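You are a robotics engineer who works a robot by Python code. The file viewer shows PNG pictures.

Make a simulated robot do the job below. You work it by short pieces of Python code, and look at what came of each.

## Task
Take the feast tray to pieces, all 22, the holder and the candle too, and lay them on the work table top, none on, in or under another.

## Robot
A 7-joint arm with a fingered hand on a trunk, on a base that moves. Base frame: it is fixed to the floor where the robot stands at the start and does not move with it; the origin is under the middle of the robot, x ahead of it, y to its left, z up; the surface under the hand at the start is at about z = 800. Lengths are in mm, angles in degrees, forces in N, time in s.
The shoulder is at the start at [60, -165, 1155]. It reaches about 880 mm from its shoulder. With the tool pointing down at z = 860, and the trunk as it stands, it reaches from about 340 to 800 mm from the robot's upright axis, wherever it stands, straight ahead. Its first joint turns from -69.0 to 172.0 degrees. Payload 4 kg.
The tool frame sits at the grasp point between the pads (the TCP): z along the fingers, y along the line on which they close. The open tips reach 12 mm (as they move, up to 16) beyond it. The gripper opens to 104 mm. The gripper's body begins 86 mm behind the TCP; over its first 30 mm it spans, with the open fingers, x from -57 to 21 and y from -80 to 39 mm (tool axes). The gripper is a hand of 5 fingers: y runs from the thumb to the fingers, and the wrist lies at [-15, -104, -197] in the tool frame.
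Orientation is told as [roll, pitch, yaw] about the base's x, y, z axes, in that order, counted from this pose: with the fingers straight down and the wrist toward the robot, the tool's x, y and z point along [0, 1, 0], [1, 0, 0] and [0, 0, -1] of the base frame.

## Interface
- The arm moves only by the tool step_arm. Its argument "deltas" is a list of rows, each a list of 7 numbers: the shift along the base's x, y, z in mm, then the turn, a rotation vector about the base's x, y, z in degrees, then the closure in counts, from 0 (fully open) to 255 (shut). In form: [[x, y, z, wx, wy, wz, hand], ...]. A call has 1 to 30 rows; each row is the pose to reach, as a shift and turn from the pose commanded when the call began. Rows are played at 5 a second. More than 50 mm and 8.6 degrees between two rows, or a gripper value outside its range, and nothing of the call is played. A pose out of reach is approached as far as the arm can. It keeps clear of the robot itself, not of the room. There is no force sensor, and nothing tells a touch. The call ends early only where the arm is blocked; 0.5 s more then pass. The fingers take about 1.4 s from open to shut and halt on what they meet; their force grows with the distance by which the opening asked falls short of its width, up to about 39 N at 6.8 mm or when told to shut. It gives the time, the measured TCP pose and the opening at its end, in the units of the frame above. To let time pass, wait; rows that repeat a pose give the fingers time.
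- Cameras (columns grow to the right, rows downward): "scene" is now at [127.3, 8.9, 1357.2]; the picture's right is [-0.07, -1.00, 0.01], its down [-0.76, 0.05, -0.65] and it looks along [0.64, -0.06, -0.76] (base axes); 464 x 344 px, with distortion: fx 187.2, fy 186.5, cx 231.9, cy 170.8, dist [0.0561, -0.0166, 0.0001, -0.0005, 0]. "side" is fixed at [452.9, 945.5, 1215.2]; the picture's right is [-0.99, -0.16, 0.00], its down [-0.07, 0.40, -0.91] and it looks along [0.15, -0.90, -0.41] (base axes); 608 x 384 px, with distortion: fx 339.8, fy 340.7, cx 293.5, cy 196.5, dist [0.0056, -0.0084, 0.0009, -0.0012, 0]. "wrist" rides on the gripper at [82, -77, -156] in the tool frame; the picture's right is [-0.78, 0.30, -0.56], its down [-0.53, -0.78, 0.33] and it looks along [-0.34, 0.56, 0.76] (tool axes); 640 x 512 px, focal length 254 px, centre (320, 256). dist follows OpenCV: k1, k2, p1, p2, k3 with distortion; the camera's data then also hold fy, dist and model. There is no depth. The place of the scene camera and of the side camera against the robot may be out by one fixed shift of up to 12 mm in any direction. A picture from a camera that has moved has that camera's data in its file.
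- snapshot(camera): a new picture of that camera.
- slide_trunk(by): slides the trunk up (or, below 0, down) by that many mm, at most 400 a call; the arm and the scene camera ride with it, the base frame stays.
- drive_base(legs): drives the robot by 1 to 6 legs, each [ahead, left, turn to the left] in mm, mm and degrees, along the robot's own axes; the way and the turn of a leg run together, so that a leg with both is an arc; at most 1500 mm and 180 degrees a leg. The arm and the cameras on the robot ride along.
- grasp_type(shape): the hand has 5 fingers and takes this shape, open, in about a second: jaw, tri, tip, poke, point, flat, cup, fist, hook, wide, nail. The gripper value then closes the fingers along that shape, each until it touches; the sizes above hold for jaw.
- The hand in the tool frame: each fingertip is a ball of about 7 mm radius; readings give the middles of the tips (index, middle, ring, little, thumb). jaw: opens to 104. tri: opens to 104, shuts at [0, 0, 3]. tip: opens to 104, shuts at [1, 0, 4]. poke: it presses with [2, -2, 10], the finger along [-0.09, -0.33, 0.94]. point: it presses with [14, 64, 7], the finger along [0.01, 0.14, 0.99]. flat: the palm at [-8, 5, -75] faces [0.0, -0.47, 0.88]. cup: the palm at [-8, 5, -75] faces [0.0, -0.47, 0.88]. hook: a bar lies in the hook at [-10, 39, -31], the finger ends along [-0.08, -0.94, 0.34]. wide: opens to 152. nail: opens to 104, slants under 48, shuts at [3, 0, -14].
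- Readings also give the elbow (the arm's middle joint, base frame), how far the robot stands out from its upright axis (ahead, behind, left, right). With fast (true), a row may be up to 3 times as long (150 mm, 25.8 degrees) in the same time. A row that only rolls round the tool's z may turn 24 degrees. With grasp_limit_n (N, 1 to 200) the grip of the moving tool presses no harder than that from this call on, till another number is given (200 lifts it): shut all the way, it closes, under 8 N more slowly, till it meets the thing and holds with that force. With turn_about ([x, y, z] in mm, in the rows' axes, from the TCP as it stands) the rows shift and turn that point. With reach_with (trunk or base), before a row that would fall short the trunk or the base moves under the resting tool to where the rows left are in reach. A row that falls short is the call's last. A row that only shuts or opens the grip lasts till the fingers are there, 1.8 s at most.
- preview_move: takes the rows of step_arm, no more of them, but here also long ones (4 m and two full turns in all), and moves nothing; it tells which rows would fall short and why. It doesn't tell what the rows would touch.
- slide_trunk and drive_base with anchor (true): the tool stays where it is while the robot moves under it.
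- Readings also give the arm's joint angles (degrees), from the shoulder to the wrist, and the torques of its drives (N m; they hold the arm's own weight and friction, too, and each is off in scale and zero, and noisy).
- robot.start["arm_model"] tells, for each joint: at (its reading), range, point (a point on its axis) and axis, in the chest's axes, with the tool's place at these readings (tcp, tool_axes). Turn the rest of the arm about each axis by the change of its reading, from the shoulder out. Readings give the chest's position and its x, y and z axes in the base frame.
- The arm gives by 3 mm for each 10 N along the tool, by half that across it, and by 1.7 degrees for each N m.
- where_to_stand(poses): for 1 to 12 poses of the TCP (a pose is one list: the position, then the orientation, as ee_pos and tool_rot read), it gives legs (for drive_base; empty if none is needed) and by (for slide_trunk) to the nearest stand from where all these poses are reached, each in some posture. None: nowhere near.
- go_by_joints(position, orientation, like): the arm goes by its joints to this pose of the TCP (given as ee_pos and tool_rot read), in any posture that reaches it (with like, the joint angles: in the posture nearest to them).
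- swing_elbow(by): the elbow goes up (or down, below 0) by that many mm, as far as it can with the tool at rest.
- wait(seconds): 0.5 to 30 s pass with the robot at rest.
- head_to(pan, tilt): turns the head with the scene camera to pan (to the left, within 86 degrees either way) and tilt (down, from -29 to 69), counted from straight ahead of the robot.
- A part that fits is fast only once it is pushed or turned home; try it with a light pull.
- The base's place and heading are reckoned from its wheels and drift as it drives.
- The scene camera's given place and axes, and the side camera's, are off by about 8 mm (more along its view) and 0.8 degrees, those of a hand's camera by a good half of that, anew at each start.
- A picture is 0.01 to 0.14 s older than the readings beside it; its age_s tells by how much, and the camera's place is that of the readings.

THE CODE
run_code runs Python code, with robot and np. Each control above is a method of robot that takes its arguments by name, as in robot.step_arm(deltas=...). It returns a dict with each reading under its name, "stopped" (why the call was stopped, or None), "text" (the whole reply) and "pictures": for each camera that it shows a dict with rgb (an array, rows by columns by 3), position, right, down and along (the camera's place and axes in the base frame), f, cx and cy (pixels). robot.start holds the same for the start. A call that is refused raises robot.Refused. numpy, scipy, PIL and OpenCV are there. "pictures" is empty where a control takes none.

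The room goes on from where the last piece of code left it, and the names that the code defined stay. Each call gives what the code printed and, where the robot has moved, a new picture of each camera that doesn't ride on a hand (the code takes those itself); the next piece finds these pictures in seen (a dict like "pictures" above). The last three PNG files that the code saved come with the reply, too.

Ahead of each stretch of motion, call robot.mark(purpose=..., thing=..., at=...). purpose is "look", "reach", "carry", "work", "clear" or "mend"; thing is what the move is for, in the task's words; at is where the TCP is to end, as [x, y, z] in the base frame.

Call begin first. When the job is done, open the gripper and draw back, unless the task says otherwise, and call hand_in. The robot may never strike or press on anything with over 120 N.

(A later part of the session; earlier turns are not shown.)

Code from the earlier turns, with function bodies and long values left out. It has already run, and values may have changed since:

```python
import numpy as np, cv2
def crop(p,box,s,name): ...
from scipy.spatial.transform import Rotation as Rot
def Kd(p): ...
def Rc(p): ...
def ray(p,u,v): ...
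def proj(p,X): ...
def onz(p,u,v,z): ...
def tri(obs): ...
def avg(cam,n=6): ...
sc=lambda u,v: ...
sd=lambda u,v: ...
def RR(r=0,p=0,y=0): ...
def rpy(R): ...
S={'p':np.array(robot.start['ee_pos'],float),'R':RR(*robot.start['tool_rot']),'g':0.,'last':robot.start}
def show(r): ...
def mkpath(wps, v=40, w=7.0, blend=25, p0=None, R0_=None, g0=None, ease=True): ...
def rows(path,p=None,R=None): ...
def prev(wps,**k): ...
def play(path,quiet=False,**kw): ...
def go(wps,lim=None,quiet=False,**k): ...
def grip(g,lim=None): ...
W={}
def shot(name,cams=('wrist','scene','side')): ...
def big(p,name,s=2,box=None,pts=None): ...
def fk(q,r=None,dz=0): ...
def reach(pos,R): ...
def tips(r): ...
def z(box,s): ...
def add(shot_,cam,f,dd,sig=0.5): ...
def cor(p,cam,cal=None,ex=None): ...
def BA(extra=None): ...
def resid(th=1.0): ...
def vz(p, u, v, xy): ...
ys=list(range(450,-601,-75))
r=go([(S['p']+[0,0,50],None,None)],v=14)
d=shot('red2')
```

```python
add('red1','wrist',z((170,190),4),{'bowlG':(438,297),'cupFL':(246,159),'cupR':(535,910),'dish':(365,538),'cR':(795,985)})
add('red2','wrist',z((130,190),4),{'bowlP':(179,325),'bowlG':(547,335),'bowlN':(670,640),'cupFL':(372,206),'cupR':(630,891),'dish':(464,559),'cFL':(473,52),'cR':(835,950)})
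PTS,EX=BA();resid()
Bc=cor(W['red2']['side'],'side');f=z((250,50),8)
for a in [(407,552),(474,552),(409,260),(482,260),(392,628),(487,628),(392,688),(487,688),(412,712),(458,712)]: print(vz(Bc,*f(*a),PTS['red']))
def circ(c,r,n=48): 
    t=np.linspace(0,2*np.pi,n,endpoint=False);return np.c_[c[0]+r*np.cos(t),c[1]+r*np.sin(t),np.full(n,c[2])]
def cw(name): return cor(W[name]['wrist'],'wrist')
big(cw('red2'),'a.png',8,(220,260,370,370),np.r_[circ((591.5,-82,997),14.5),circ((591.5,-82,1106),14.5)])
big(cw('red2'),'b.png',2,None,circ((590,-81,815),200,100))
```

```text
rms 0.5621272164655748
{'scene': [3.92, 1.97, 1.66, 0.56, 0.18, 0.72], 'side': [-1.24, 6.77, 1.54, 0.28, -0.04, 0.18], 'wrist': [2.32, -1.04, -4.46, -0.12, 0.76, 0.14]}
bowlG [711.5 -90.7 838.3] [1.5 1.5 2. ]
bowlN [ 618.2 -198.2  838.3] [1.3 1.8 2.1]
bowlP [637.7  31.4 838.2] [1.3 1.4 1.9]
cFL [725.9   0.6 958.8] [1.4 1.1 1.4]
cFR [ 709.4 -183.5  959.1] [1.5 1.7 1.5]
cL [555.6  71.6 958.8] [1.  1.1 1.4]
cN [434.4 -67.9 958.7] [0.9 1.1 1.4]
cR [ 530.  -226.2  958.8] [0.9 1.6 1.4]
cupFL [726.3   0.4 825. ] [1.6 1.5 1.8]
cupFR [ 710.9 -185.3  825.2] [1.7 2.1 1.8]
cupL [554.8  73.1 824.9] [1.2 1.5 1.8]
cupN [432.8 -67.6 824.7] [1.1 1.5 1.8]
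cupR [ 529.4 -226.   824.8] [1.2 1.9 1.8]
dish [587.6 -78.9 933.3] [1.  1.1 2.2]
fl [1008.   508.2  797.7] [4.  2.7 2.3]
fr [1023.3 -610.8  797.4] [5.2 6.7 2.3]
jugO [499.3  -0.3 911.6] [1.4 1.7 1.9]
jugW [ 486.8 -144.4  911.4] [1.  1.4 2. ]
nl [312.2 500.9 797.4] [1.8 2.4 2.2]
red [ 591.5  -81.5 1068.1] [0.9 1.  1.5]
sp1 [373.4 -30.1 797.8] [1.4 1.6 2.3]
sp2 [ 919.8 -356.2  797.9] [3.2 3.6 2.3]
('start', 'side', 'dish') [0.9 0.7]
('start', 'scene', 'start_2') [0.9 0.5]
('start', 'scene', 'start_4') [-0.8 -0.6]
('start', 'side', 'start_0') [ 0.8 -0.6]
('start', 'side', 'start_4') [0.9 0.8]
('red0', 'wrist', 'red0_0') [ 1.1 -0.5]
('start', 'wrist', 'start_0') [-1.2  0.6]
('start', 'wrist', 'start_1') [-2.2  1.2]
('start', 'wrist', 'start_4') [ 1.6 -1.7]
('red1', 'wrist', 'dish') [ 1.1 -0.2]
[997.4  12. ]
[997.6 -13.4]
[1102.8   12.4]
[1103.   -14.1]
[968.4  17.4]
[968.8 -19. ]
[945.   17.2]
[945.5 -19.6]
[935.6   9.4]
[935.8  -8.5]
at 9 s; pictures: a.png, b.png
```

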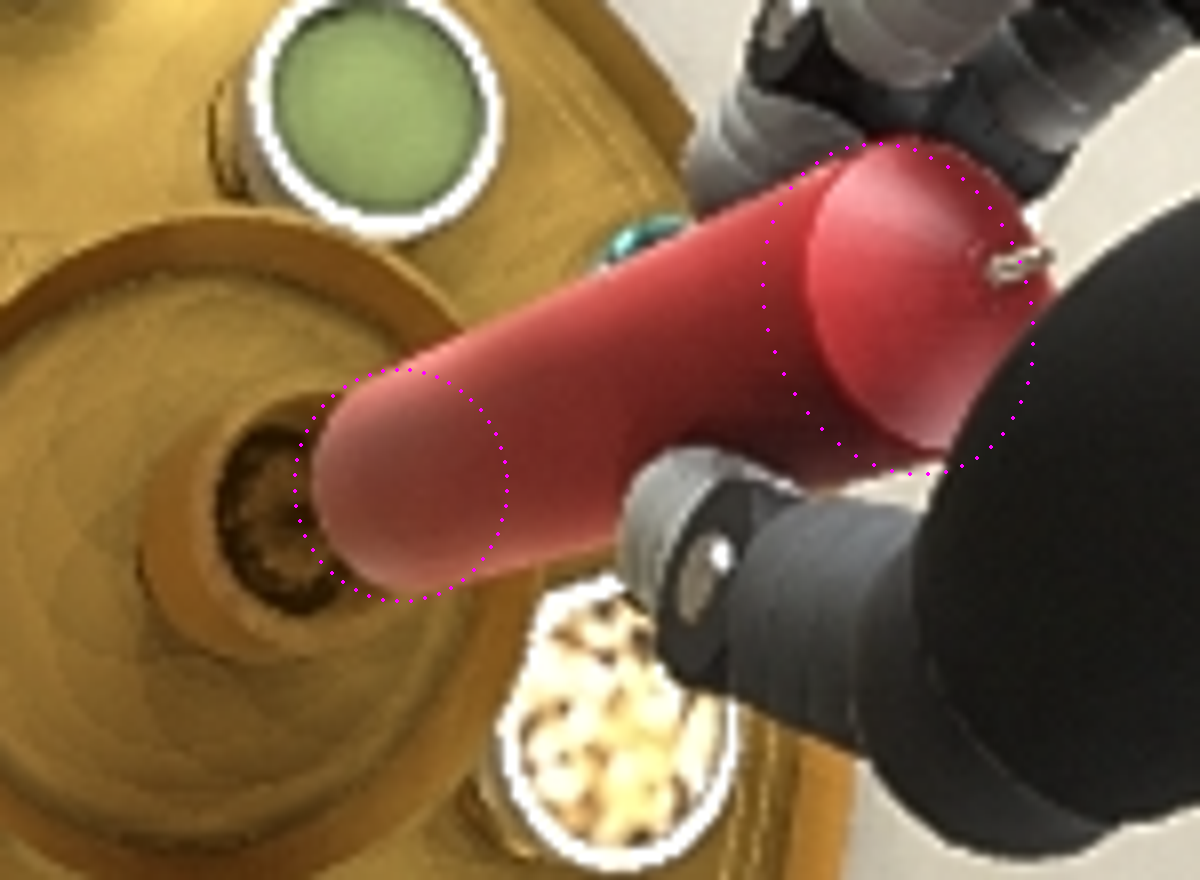

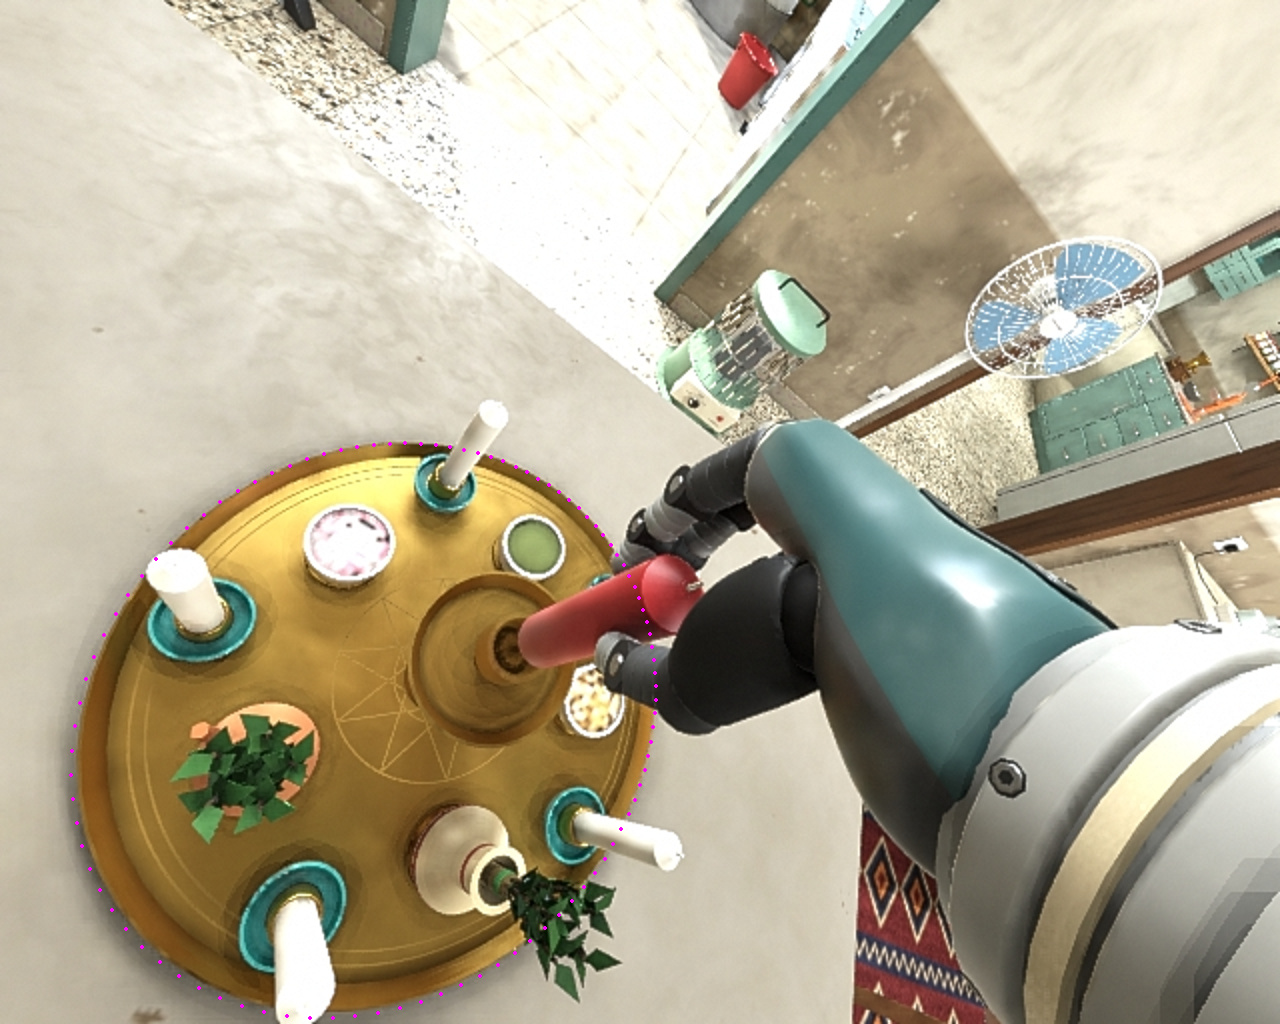

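```python
wps=[((640,-160,1090),RR(0,0,-4),None),((740,-345,1020),RR(0,0,-12),None),((740,-350,905),None,None),((740,-350,886),None,None,8)]
rp=prev(wps)
if rp['text'].startswith('every'):
    r=go(wps);print(r['fingertips'])
    d=shot('red3');big(d['wrist'],'a.png',8,(220,260,370,370));big(d['side'],'b.png',8,(220,80,340,200));big(d['wrist'],'c.png',2)
```

```text
every row is in reach
fingertips at the last pose, as now bent (base frame): [[758.0, -345.0, 882.0], [754.0, -364.0, 882.0], [731.0, -375.0, 952.0], [727.0, -386.0, 956.0], [722.0, -347.0, 883.0]]
t 12.2 pos [739.8, -350.8, 888.9] rot [0.0, -0.1, -11.9] w 19.3 stop None | cmd [ 740. -350.  886.] [  0.   0. -12.]
  q [85.8, 41.0, -98.5, 48.5, -100.5, 45.5, -153.0] tq [12.68, 1.6, 5.66, -0.47, -0.18, -0.74, 0.07] elbow [328.7, -374.7, 1131.3]
[[8.9, 15.4, 3.9], [-8.7, 16.1, 4.1], [-24.6, -3.4, -66.3], [-36.7, -6.1, -70.4], [0.2, -18.4, 2.3]]
at 12 s; pictures: scene, side, a.png, b.png, c.png
```

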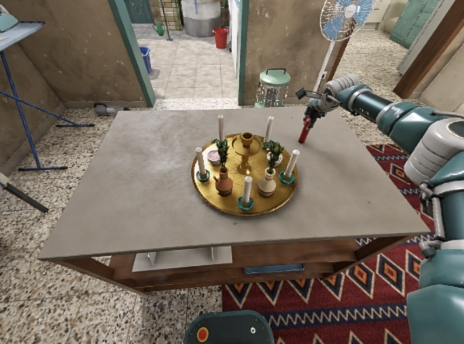

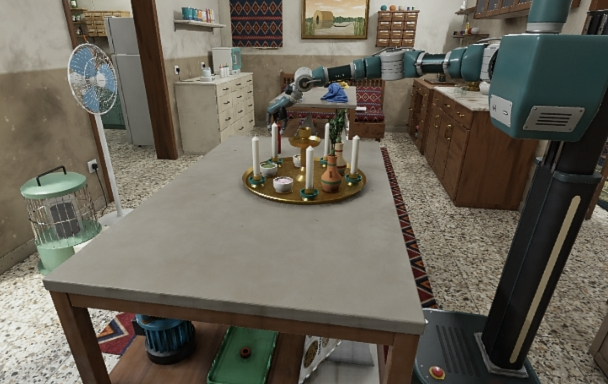

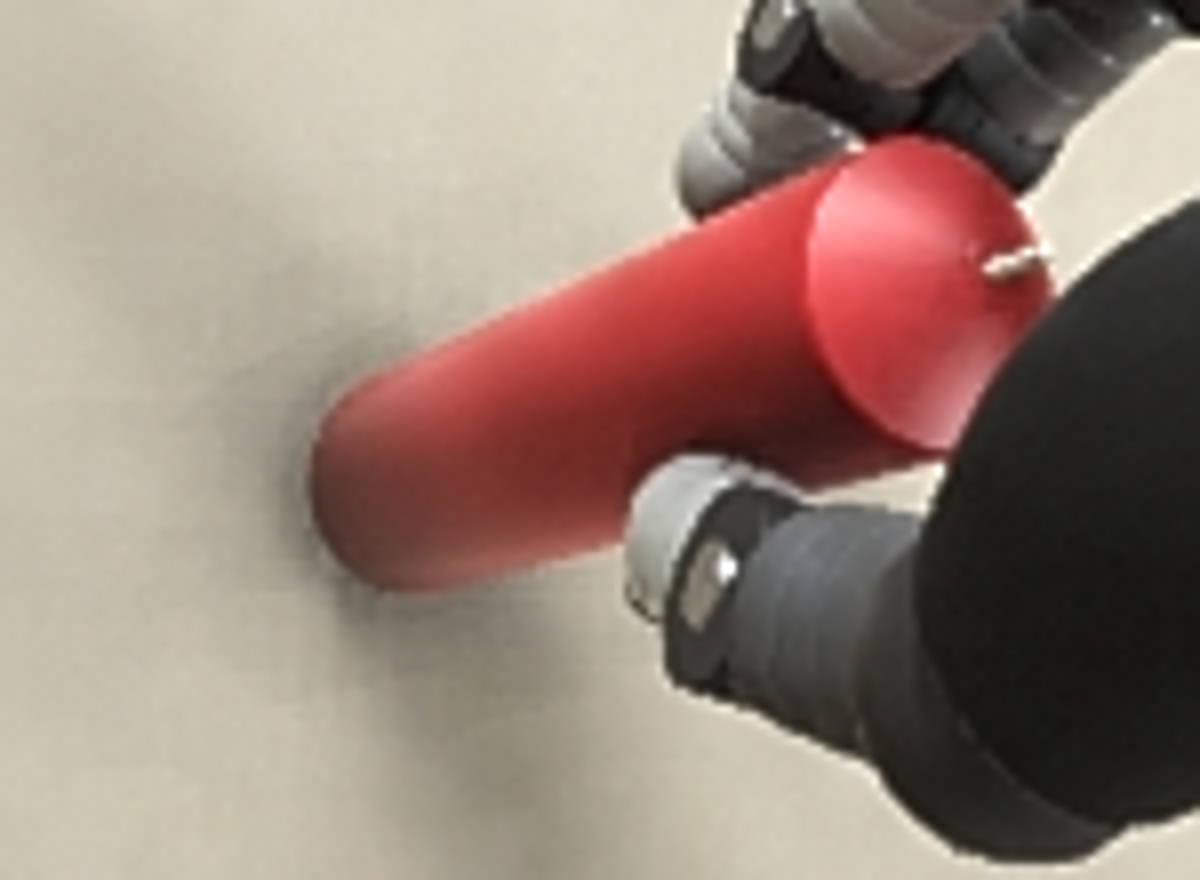

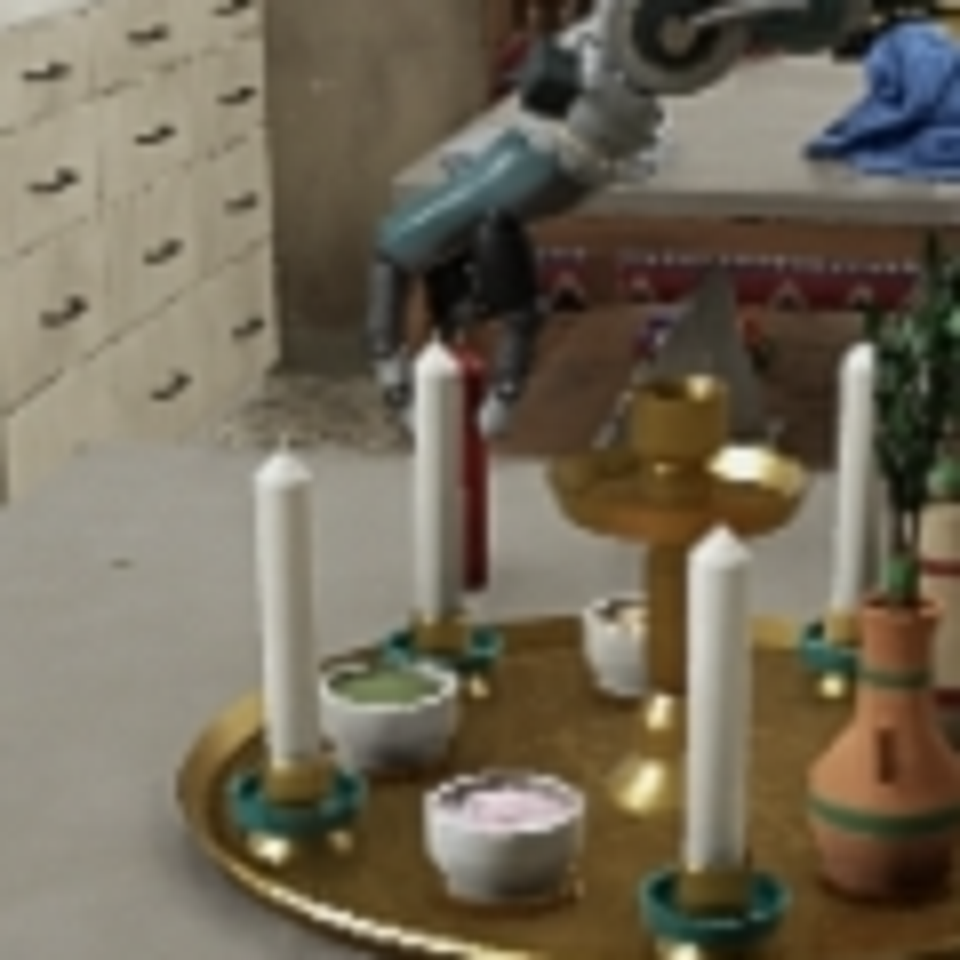

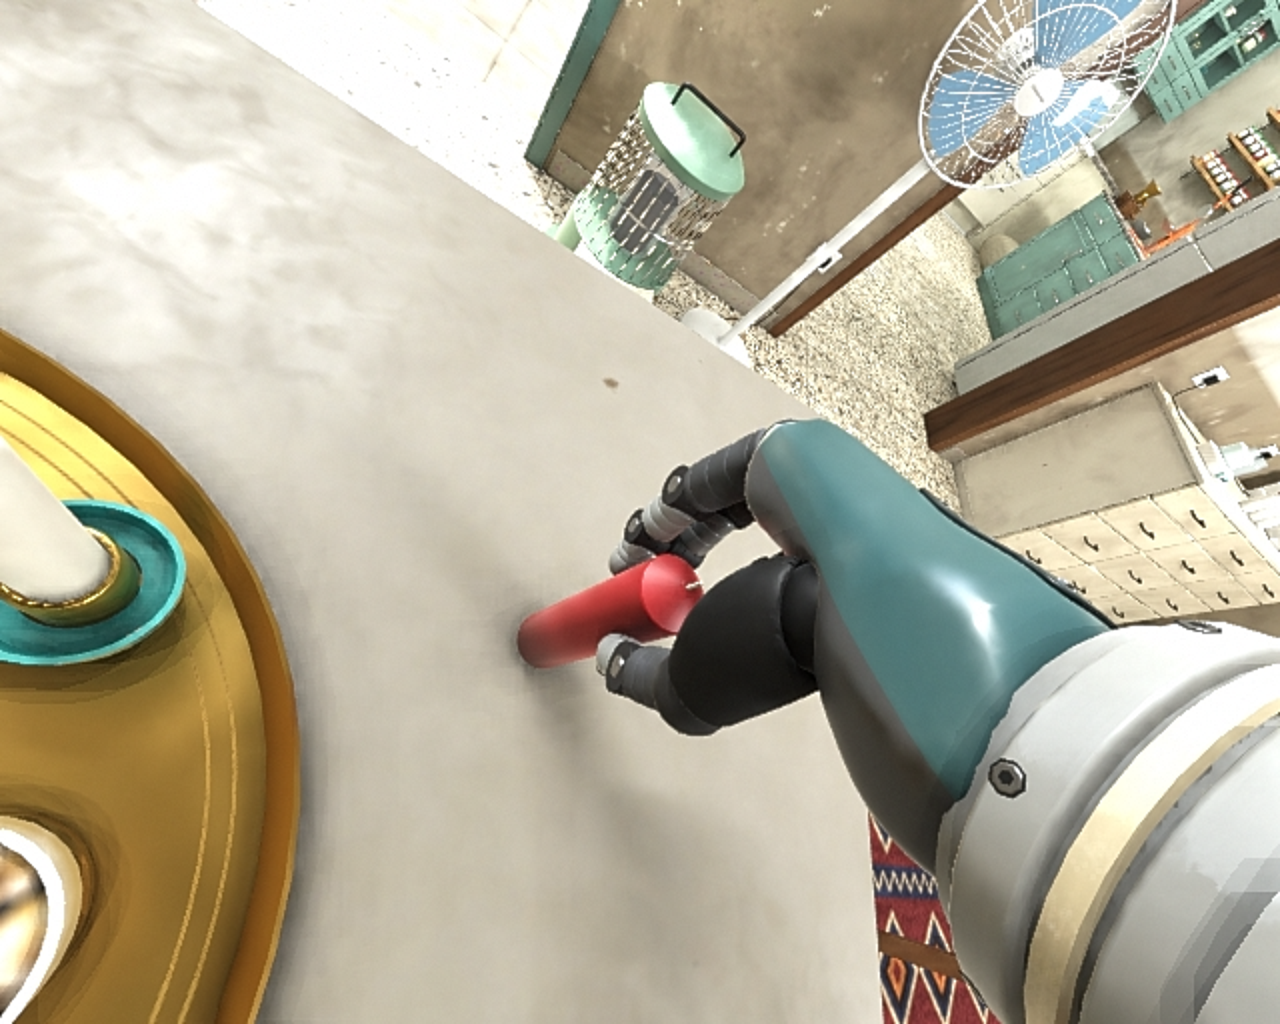

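```python
def seg(a,b,r0,r1=None,n=5):
    r1=r0 if r1 is None else r1
    return [(*(np.array(a)*(1-s)+np.array(b)*s),r0*(1-s)+r1*s) for s in np.linspace(0,1,n)]
def hand(g,shape='tri'):
    h=7+max(0,(104*(1-g/255.)))/2 if shape!='wide' else 7+76*(1-g/255.)
    L=[]
    fing={'tri':[(8,0),(-9,8)],'tip':[(3,0)],'nail':[(3,0)],'jaw':[(6,0),(-11,8),(-28,6),(-43,0)],'wide':[(6,0),(-11,8),(-28,6),(-43,0)]}[shape]
    for x,e in fing:
        dz=-20 if x<-40 else 0
        pts=[(x,h,3.5+dz),(x,h+7-0.1*(h-39)*2,-14+dz),(x+2,0.5*h+26+e,-46+dz/2),(x+2,28,-95)]
        for a,b,r in zip(pts,pts[1:],(7.5,9,10)): L+=seg(a,b,r)
    pts=[(0,-h,3),(0,-h-9,-21),(0,-.5*h-32,-57),(0,-32,-103)]
    for a,b,r in zip(pts,pts[1:],(8,11,16)): L+=seg(a,b,r)
    for x in {'tri':(-25,-41),'tip':(-9,-25,-41),'nail':(-9,-25,-41)}.get(shape,()):
        pts=[(x,24,-95),(x,20,-45),(x,-8,-47),(x,-15,-70)]
        for a,b in zip(pts,pts[1:]): L+=seg(a,b,9)
    for x in (8,-15,-42): L+=seg((x,24,-99),(x*.7-5,-45,-135),15,22,6)
    L+=seg((-15,-65,-155),(-15,-104,-197),40,48,4)+seg((92,-88,-172),(20,-90,-180),26,14,4)
    return np.array(L)
TZ=800.5
OB={'tray':(590,-81,TZ,816,197),'stem':(591,-81,TZ,920,11),'dish':(590,-81,916,935,52),'holder':(591,-81,935,968,18.5),'red':(740,-351,TZ,930,14),
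 'sprigO':(499,0,945,1028,27),'sprigW':(484,-148,945,1028,30),'sprigOs':(499,0,910,945,7),'sprigWs':(487,-144,910,945,7)}
for k in('cN','cL','cR','cFL','cFR'): OB[k]=(*PTS[k][:2],820,965,11);OB['cup'+k[1:]]=(*PTS[k][:2],813,826,27);OB['post'+k[1:]]=(*PTS[k][:2],TZ,838,13)
for k in('jugO','jugW'): OB[k]=(*PTS[k][:2],TZ,862,31);OB[k+'n']=(*PTS[k][:2],862,913,15)
for k in('bowlP','bowlG','bowlN'): OB[k]=(*PTS[k][:2],TZ,840,30)
def clear(path,shape='tri',skip=(),held=None,top=4,gmax=255):
    out={}
    pp=[(S['p'],S['R'],S['g'])]+list(path)
    for i,((p0,R0_,g0),(p1,R1,g1)) in enumerate(zip(pp,pp[1:])):
        rv=Rot.from_matrix(R1@R0_.T).as_rotvec()
        for s in (.25,.5,.75,1):
            p=p0+(p1-p0)*s;R=Rot.from_rotvec(rv*s).as_matrix()@R0_
            H=hand(min(gmax,g0+(g1-g0)*s),shape)
            nh=len(H)
            if held is not None: H=np.r_[H,np.array(held,float)]
            X=p+H[:,:3]@R.T
            for k,(x,y,z0,z1,r) in list(OB.items())+[('table',(0,0,0,TZ,5000))]:
                if k in skip: continue
                dr=np.hypot(X[:,0]-x,X[:,1]-y)-r;dz=np.maximum(z0-X[:,2],X[:,2]-z1)
                dd=np.where((dr<0)&(dz<0),np.maximum(dr,dz),np.hypot(np.maximum(dr,0),np.maximum(dz,0)))-H[:,3]
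                if k=='table': dd=dd[:nh]
                j=dd.argmin()
                if k not in out or dd[j]<out[k][0]: out[k]=(round(float(dd[j]),1),i,H[j,:3].round().tolist())
    o=sorted(out.items(),key=lambda a:a[1][0])[:top];print('clear',o);return o[0][1][0]
robot.mark(purpose='clear',thing='red candle',at=[740,-350,960])
r=grip(120)
r=go([((740,-350,950),None,None,25)],quiet=True)
robot.mark(purpose='reach',thing='holder',at=[591,-81,959])
wps=[((715,-305,1015),None,None),((620,-125,1020),RR(0,0,0),110),((591,-81,1005),None,None)]
if clear(mkpath(wps))>8:
    r=go(wps)
    d=shot('hold0');big(d['wrist'],'a.png',6,(190,230,390,410));big(d['side'],'b.png',8,(240,70,370,210));big(d['wrist'],'c.png',2)
```

```text
t 14.6 pos [740.5, -351.4, 885.8] rot [0.0, -0.1, -11.9] w 55.3 stop None | cmd [ 740. -350.  886.] [  0.   0. -12.]
  q [85.5, 40.7, -98.4, 47.9, -100.3, 45.3, -153.4] tq [13.53, 0.4, 6.19, -0.7, -0.04, -0.94, 0.06] elbow [328.0, -372.2, 1131.1]
  tips [[8.9, 34.6, 5.0], [-7.9, 34.8, 4.0], [-25.3, -6.8, -55.1], [-36.7, -7.6, -61.7], [-0.6, -35.2, 3.7]]
clear [('red', (20.0, 0, [-9.0, 35.0, 4.0])), ('holder', (30.5, 9, [0.0, -37.0, 3.0])), ('cFR', (42.4, 5, [8.0, 36.0, 4.0])), ('sprigW', (47.3, 8, [0.0, -46.0, -21.0]))]
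t 19.0 pos [591.6, -81.9, 1005.8] rot [-0.1, 0.0, 0.0] w 58.3 stop None | cmd [ 591.  -81. 1005.] [0. 0. 0.]
  q [107.0, 41.0, -104.1, 102.6, -111.5, 67.5, -112.0] tq [11.78, -1.42, 8.32, -1.25, -0.45, -0.36, 0.02] elbow [316.9, -371.8, 1222.2]
at 19 s; pictures: scene, side, a.png, b.png, c.png
```

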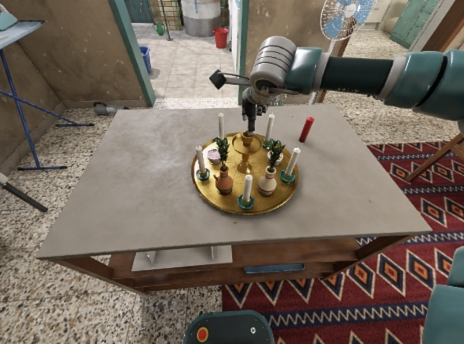

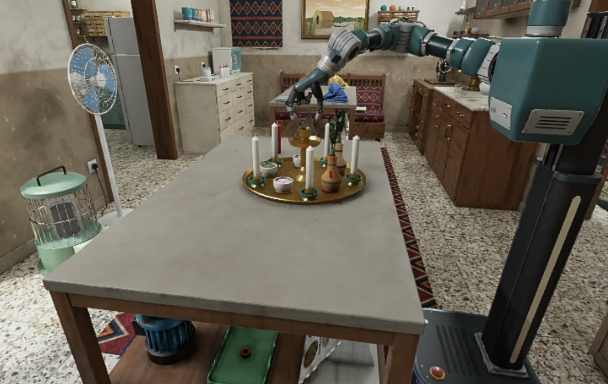

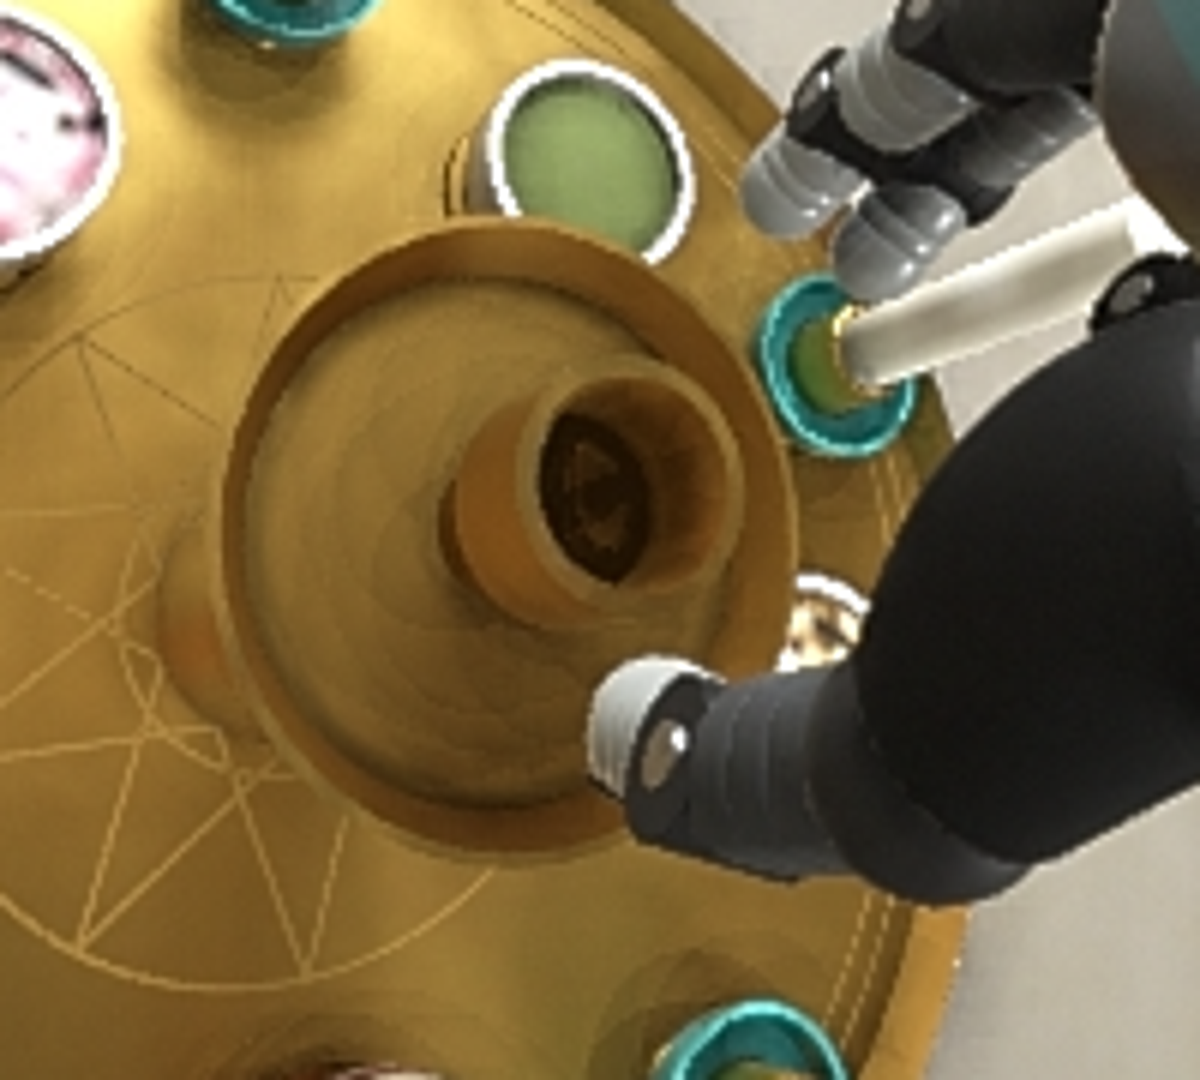

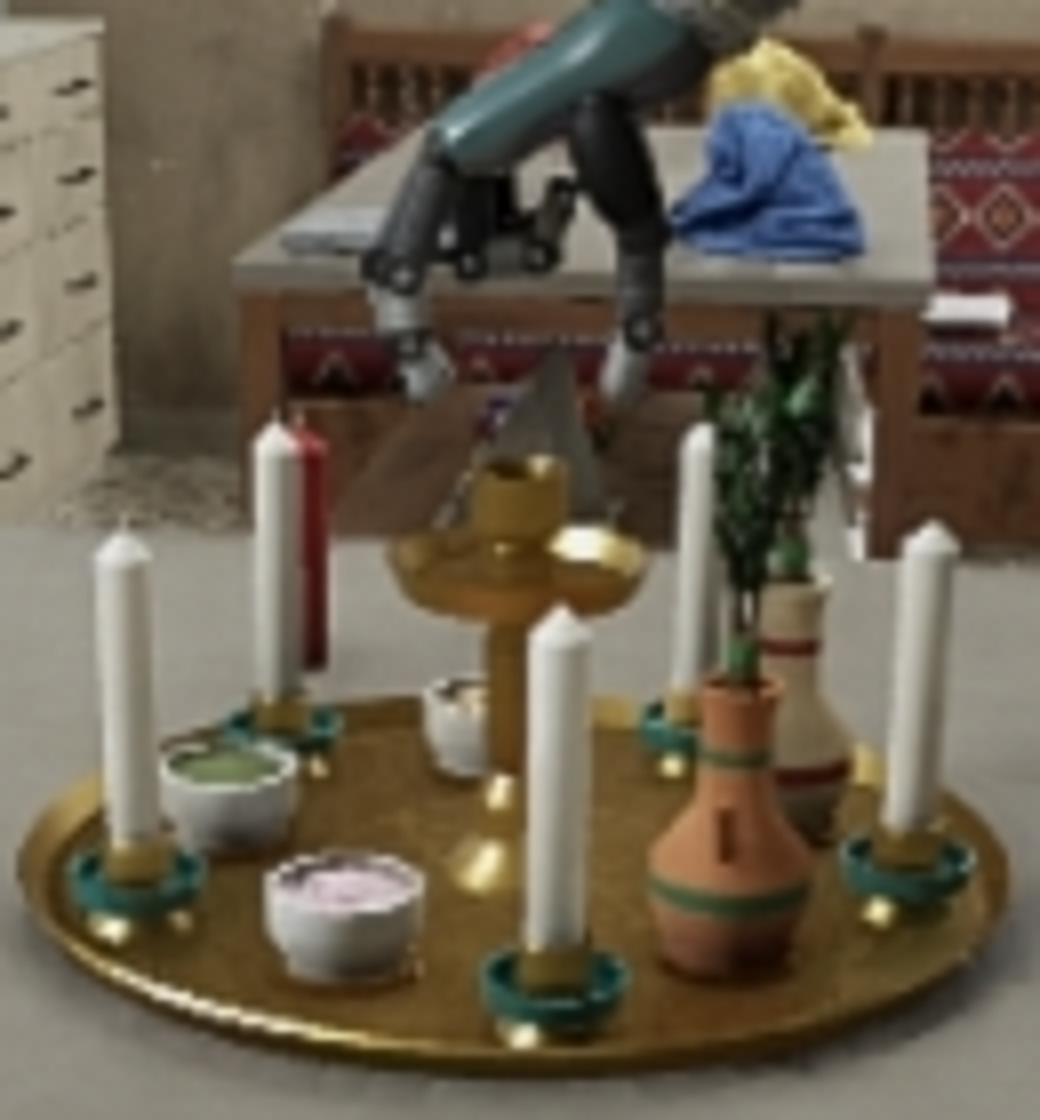

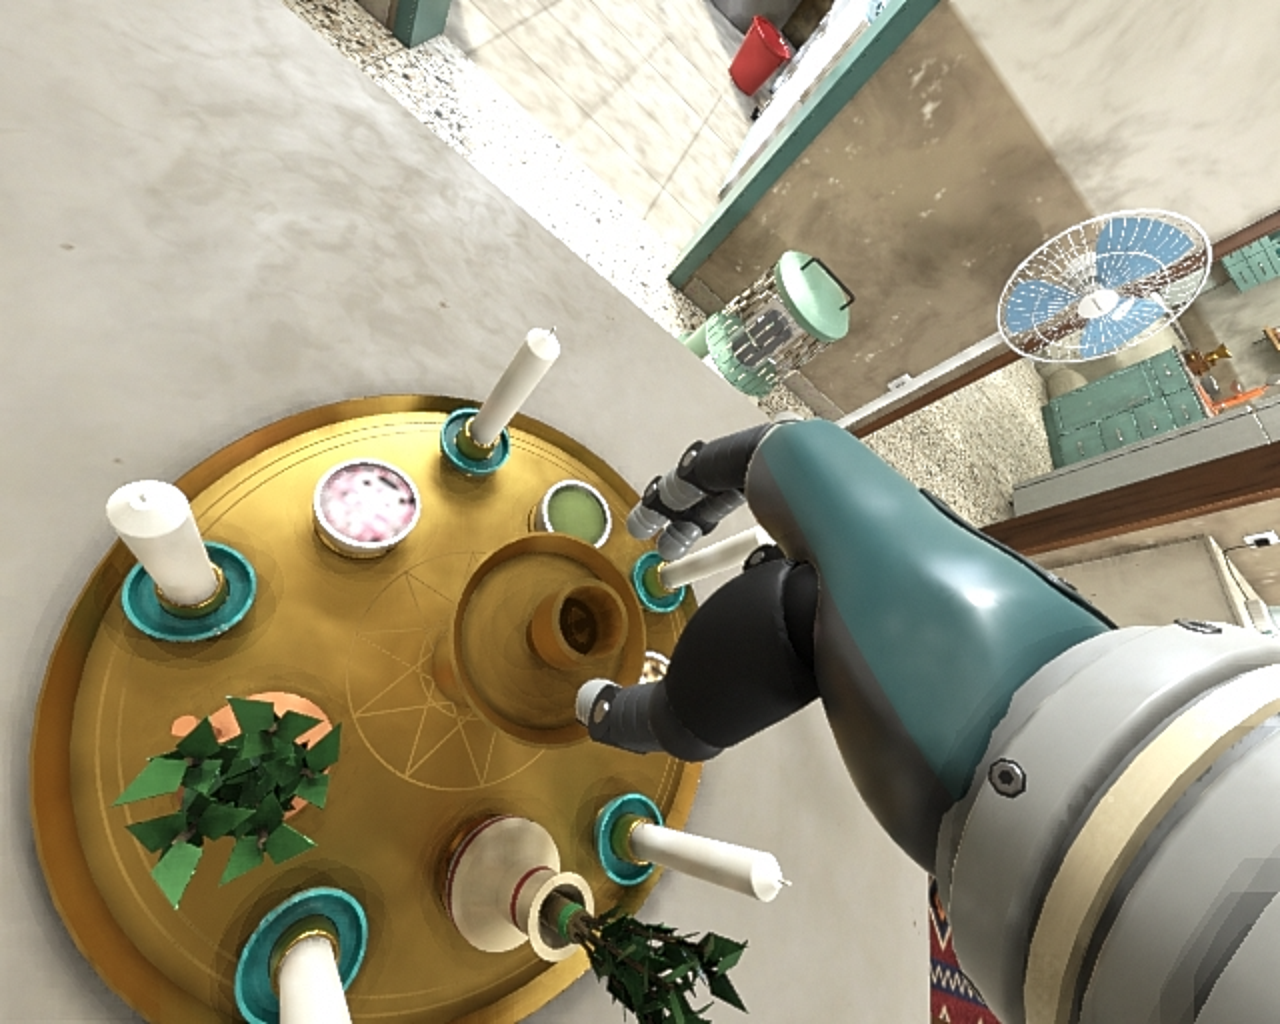

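```python
f=z((190,230),6)
print(onz(cw('hold0'),*f(630,483),968),onz(cw('hold0'),*f(507,540),934))
r=go([((591,-81,959),None,None)],v=25,quiet=True)
r=grip(255,lim=12)
shot('hold1')
robot.mark(purpose='carry',thing='holder',at=[660,-350,840])
r=go([(S['p']+[0,0,10],None,None)],v=6);print(r['fingertips'])
d=shot('hold2');big(d['wrist'],'a.png',6,(190,210,390,410));big(d['side'],'b.png',8,(240,70,370,210));big(W['hold1']['wrist'],'c.png',6,(190,210,390,410))
```

```text
[592.  -80.4 968. ] [587.  -78.1 934. ]
t 22.0 pos [593.1, -81.8, 958.7] rot [0.0, 0.0, 0.0] w 30.5 stop None | cmd [591. -81. 959.] [0. 0. 0.]
  q [102.5, 40.8, -106.1, 103.3, -117.2, 64.5, -108.4] tq [11.75, -0.24, 8.12, -0.21, -0.26, -0.13, -0.03] elbow [325.7, -372.7, 1200.5]
  tips [[9.1, 20.1, 3.5], [-9.5, 23.2, 3.7], [-25.1, -7.5, -57.5], [-36.2, -7.8, -64.7], [-0.2, -22.9, 2.8]]
t 22.9 pos [591.2, -81.8, 962.0] rot [-0.1, 0.5, 0.1] w 27.4 stop None | cmd [591. -81. 969.] [0. 0. 0.]
  q [103.0, 41.0, -105.9, 103.6, -116.5, 65.1, -108.8] tq [15.82, 0.43, 12.99, -0.79, -0.92, -0.17, 0.0] elbow [324.4, -372.4, 1201.6]
[[9.6, 22.2, 4.4], [-9.1, 23.3, 4.7], [-24.9, -5.9, -63.8], [-35.9, -6.1, -69.3], [1.0, -22.2, 3.1]]
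at 23 s; pictures: scene, side, a.png, b.png, c.png
```

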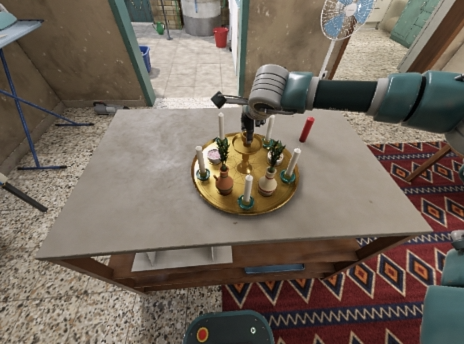

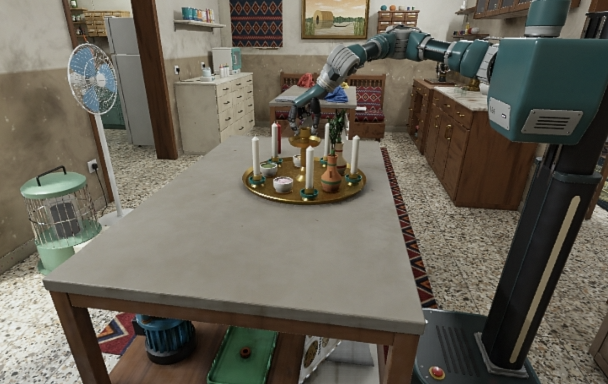

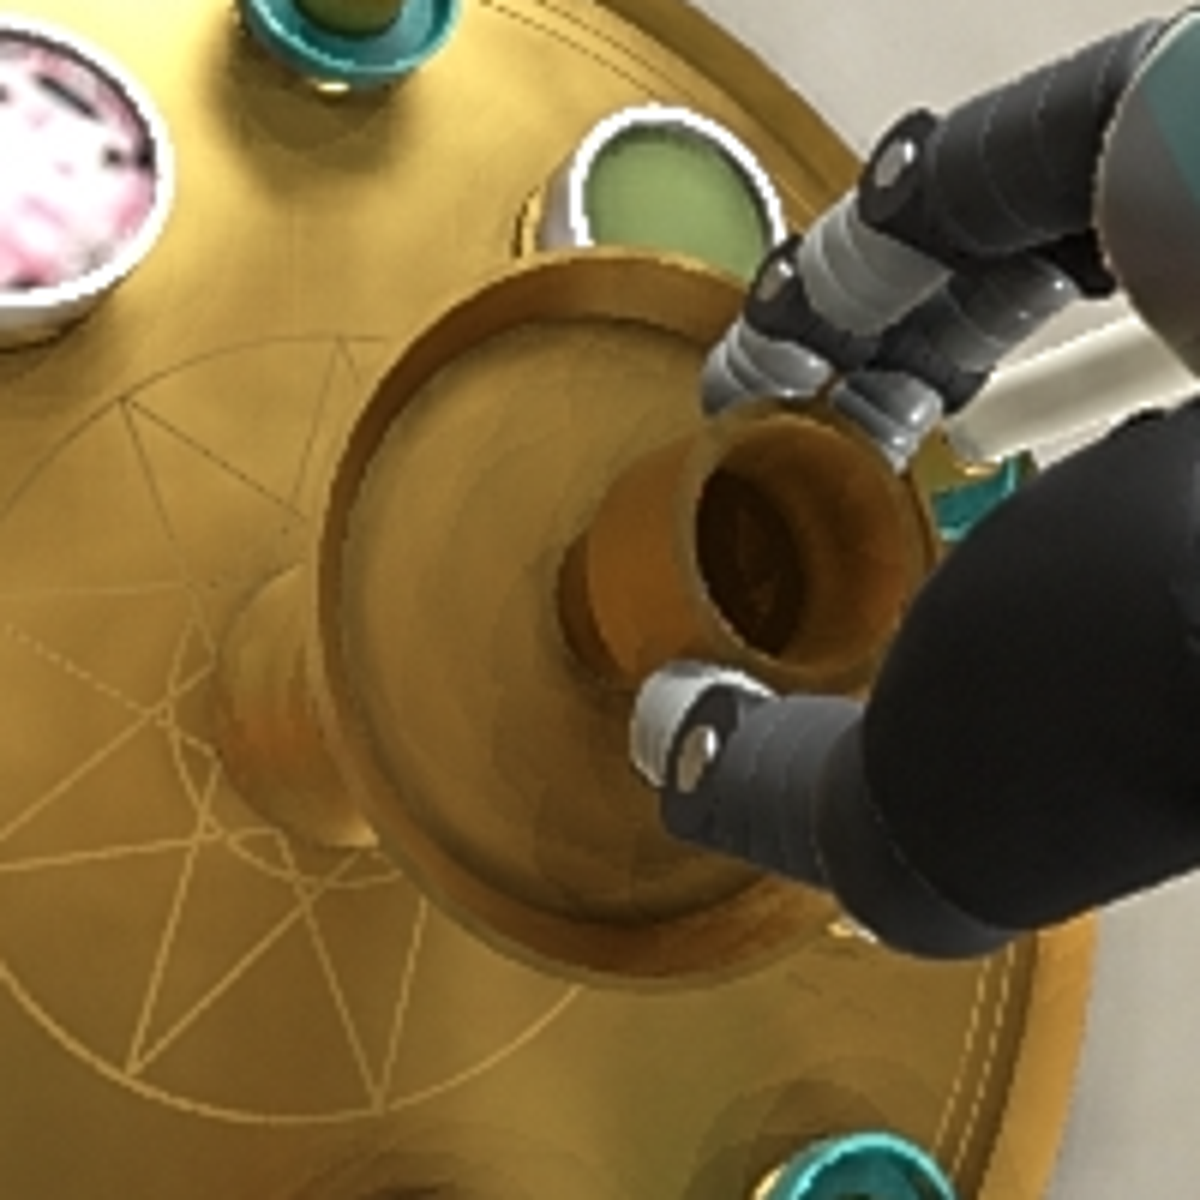

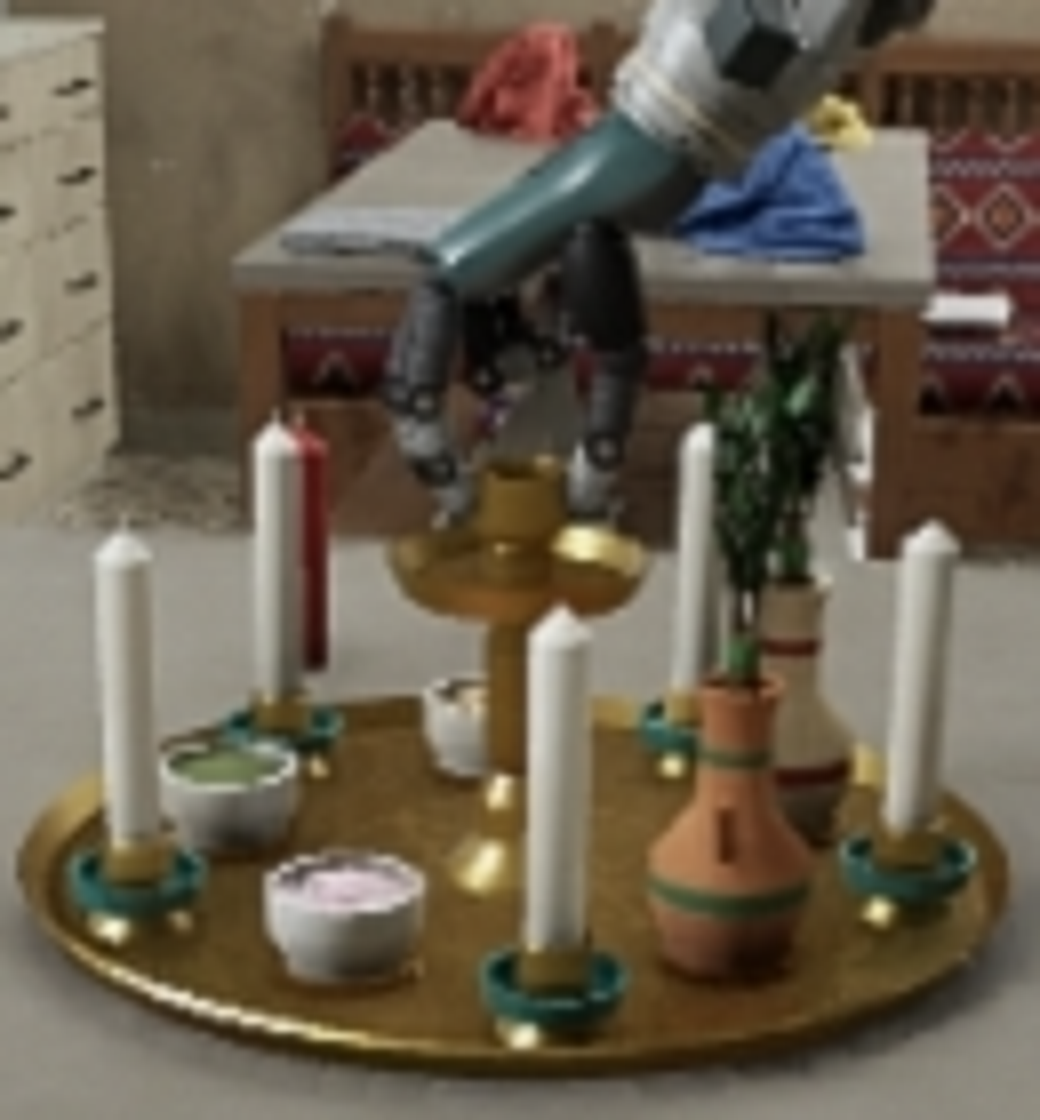

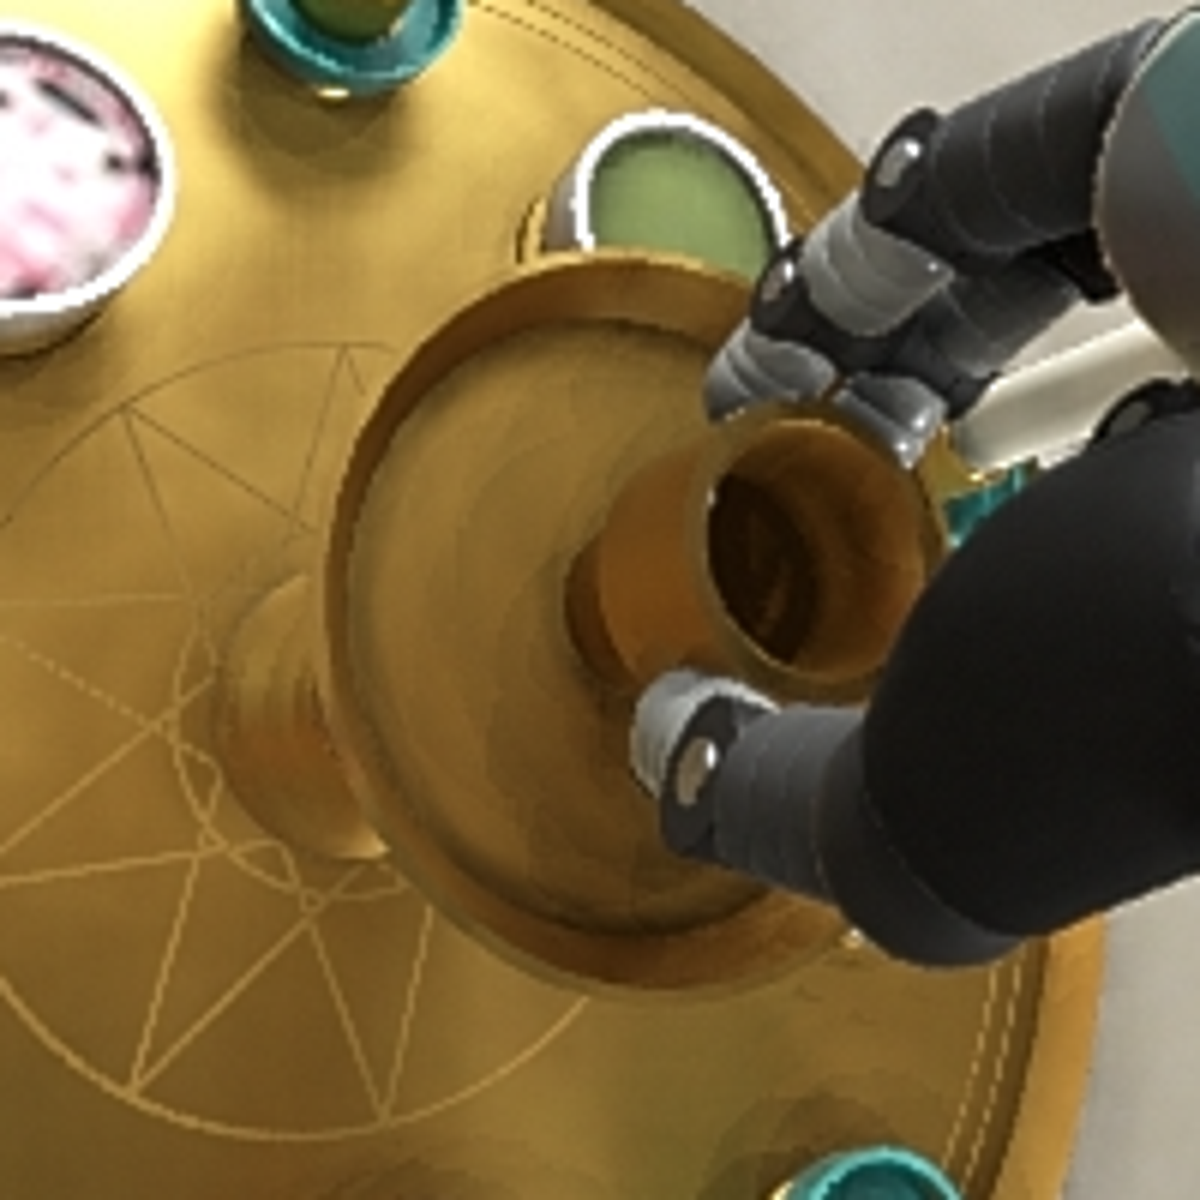

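```python
for y in (60,120,150,-40,-60):
    print(y,end=' ');print(robot.preview_move(deltas=rows(mkpath([(None,RR(0,0,y),None)],w=7)))['text'].split('\n')[0])
robot.mark(purpose='work',thing='holder',at=[591,-81,966])
wps=[((591.5,-81,965),RR(0,0,4),None),((591.5,-81,966),RR(0,0,60),None)]
clear(mkpath(wps),skip=('holder',),gmax=180)
r=go(wps);print(r['fingertips'])
d=shot('hold3');big(d['wrist'],'a.png',6,(190,210,390,410));big(d['side'],'b.png',8,(240,70,370,210))
```

```text
60 would fall short: row 8, 9, 10 (row 8: joint 7 at its end (1 is at the shoulder); short by 0.0 mm and 6.0 degrees; another posture of the arm reaches the last pose; with reach_with the robot looks for a place from which the rows are in reach)
120 would fall short: row 8, 9, 10, 11, 12, 13, 14, 15, 16, 17, 18, 19 (row 8: joint 7 at its end (1 is at the shoulder); short by 0.0 mm and 6.0 degrees; another posture of the arm reaches the last pose; with reach_with the robot looks for a place from which the rows are in reach)
150 would fall short: row 8, 9, 10, 11, 12, 13, 14, 15, 16, 17, 18, 19, 20, 21, 22, 23 (row 8: joint 7 at its end (1 is at the shoulder); short by 0.0 mm and 7.0 degrees; another posture of the arm reaches the last pose; with reach_with the robot looks for a place from which the rows are in reach)
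-40 every row is in reach
-60 every row is in reach
clear [('dish', (19.1, 1, [8.0, 22.0, 4.0])), ('stem', (35.5, 2, [0.0, -22.0, 3.0])), ('sprigW', (37.5, 5, [0.0, -43.0, -57.0])), ('sprigO', (52.1, 0, [0.0, -43.0, -57.0]))]
t 24.9 pos [591.2, -81.0, 963.7] rot [0.1, 0.2, 43.7] w 27.4 stop None | cmd [591.5 -81.  966. ] [ 0.  0. 60.]
  q [98.0, 46.4, -100.1, 94.7, -87.1, 48.5, -174.8] tq [14.95, 0.24, 13.38, -1.07, 0.12, -1.84, -1.27] elbow [305.3, -400.6, 1177.4]
[[9.3, 21.5, 3.8], [-8.7, 23.3, 3.8], [-25.3, -4.1, -67.0], [-36.6, -6.6, -69.5], [-0.2, -23.1, 2.8]]
at 25 s; pictures: scene, side, a.png, b.png
```

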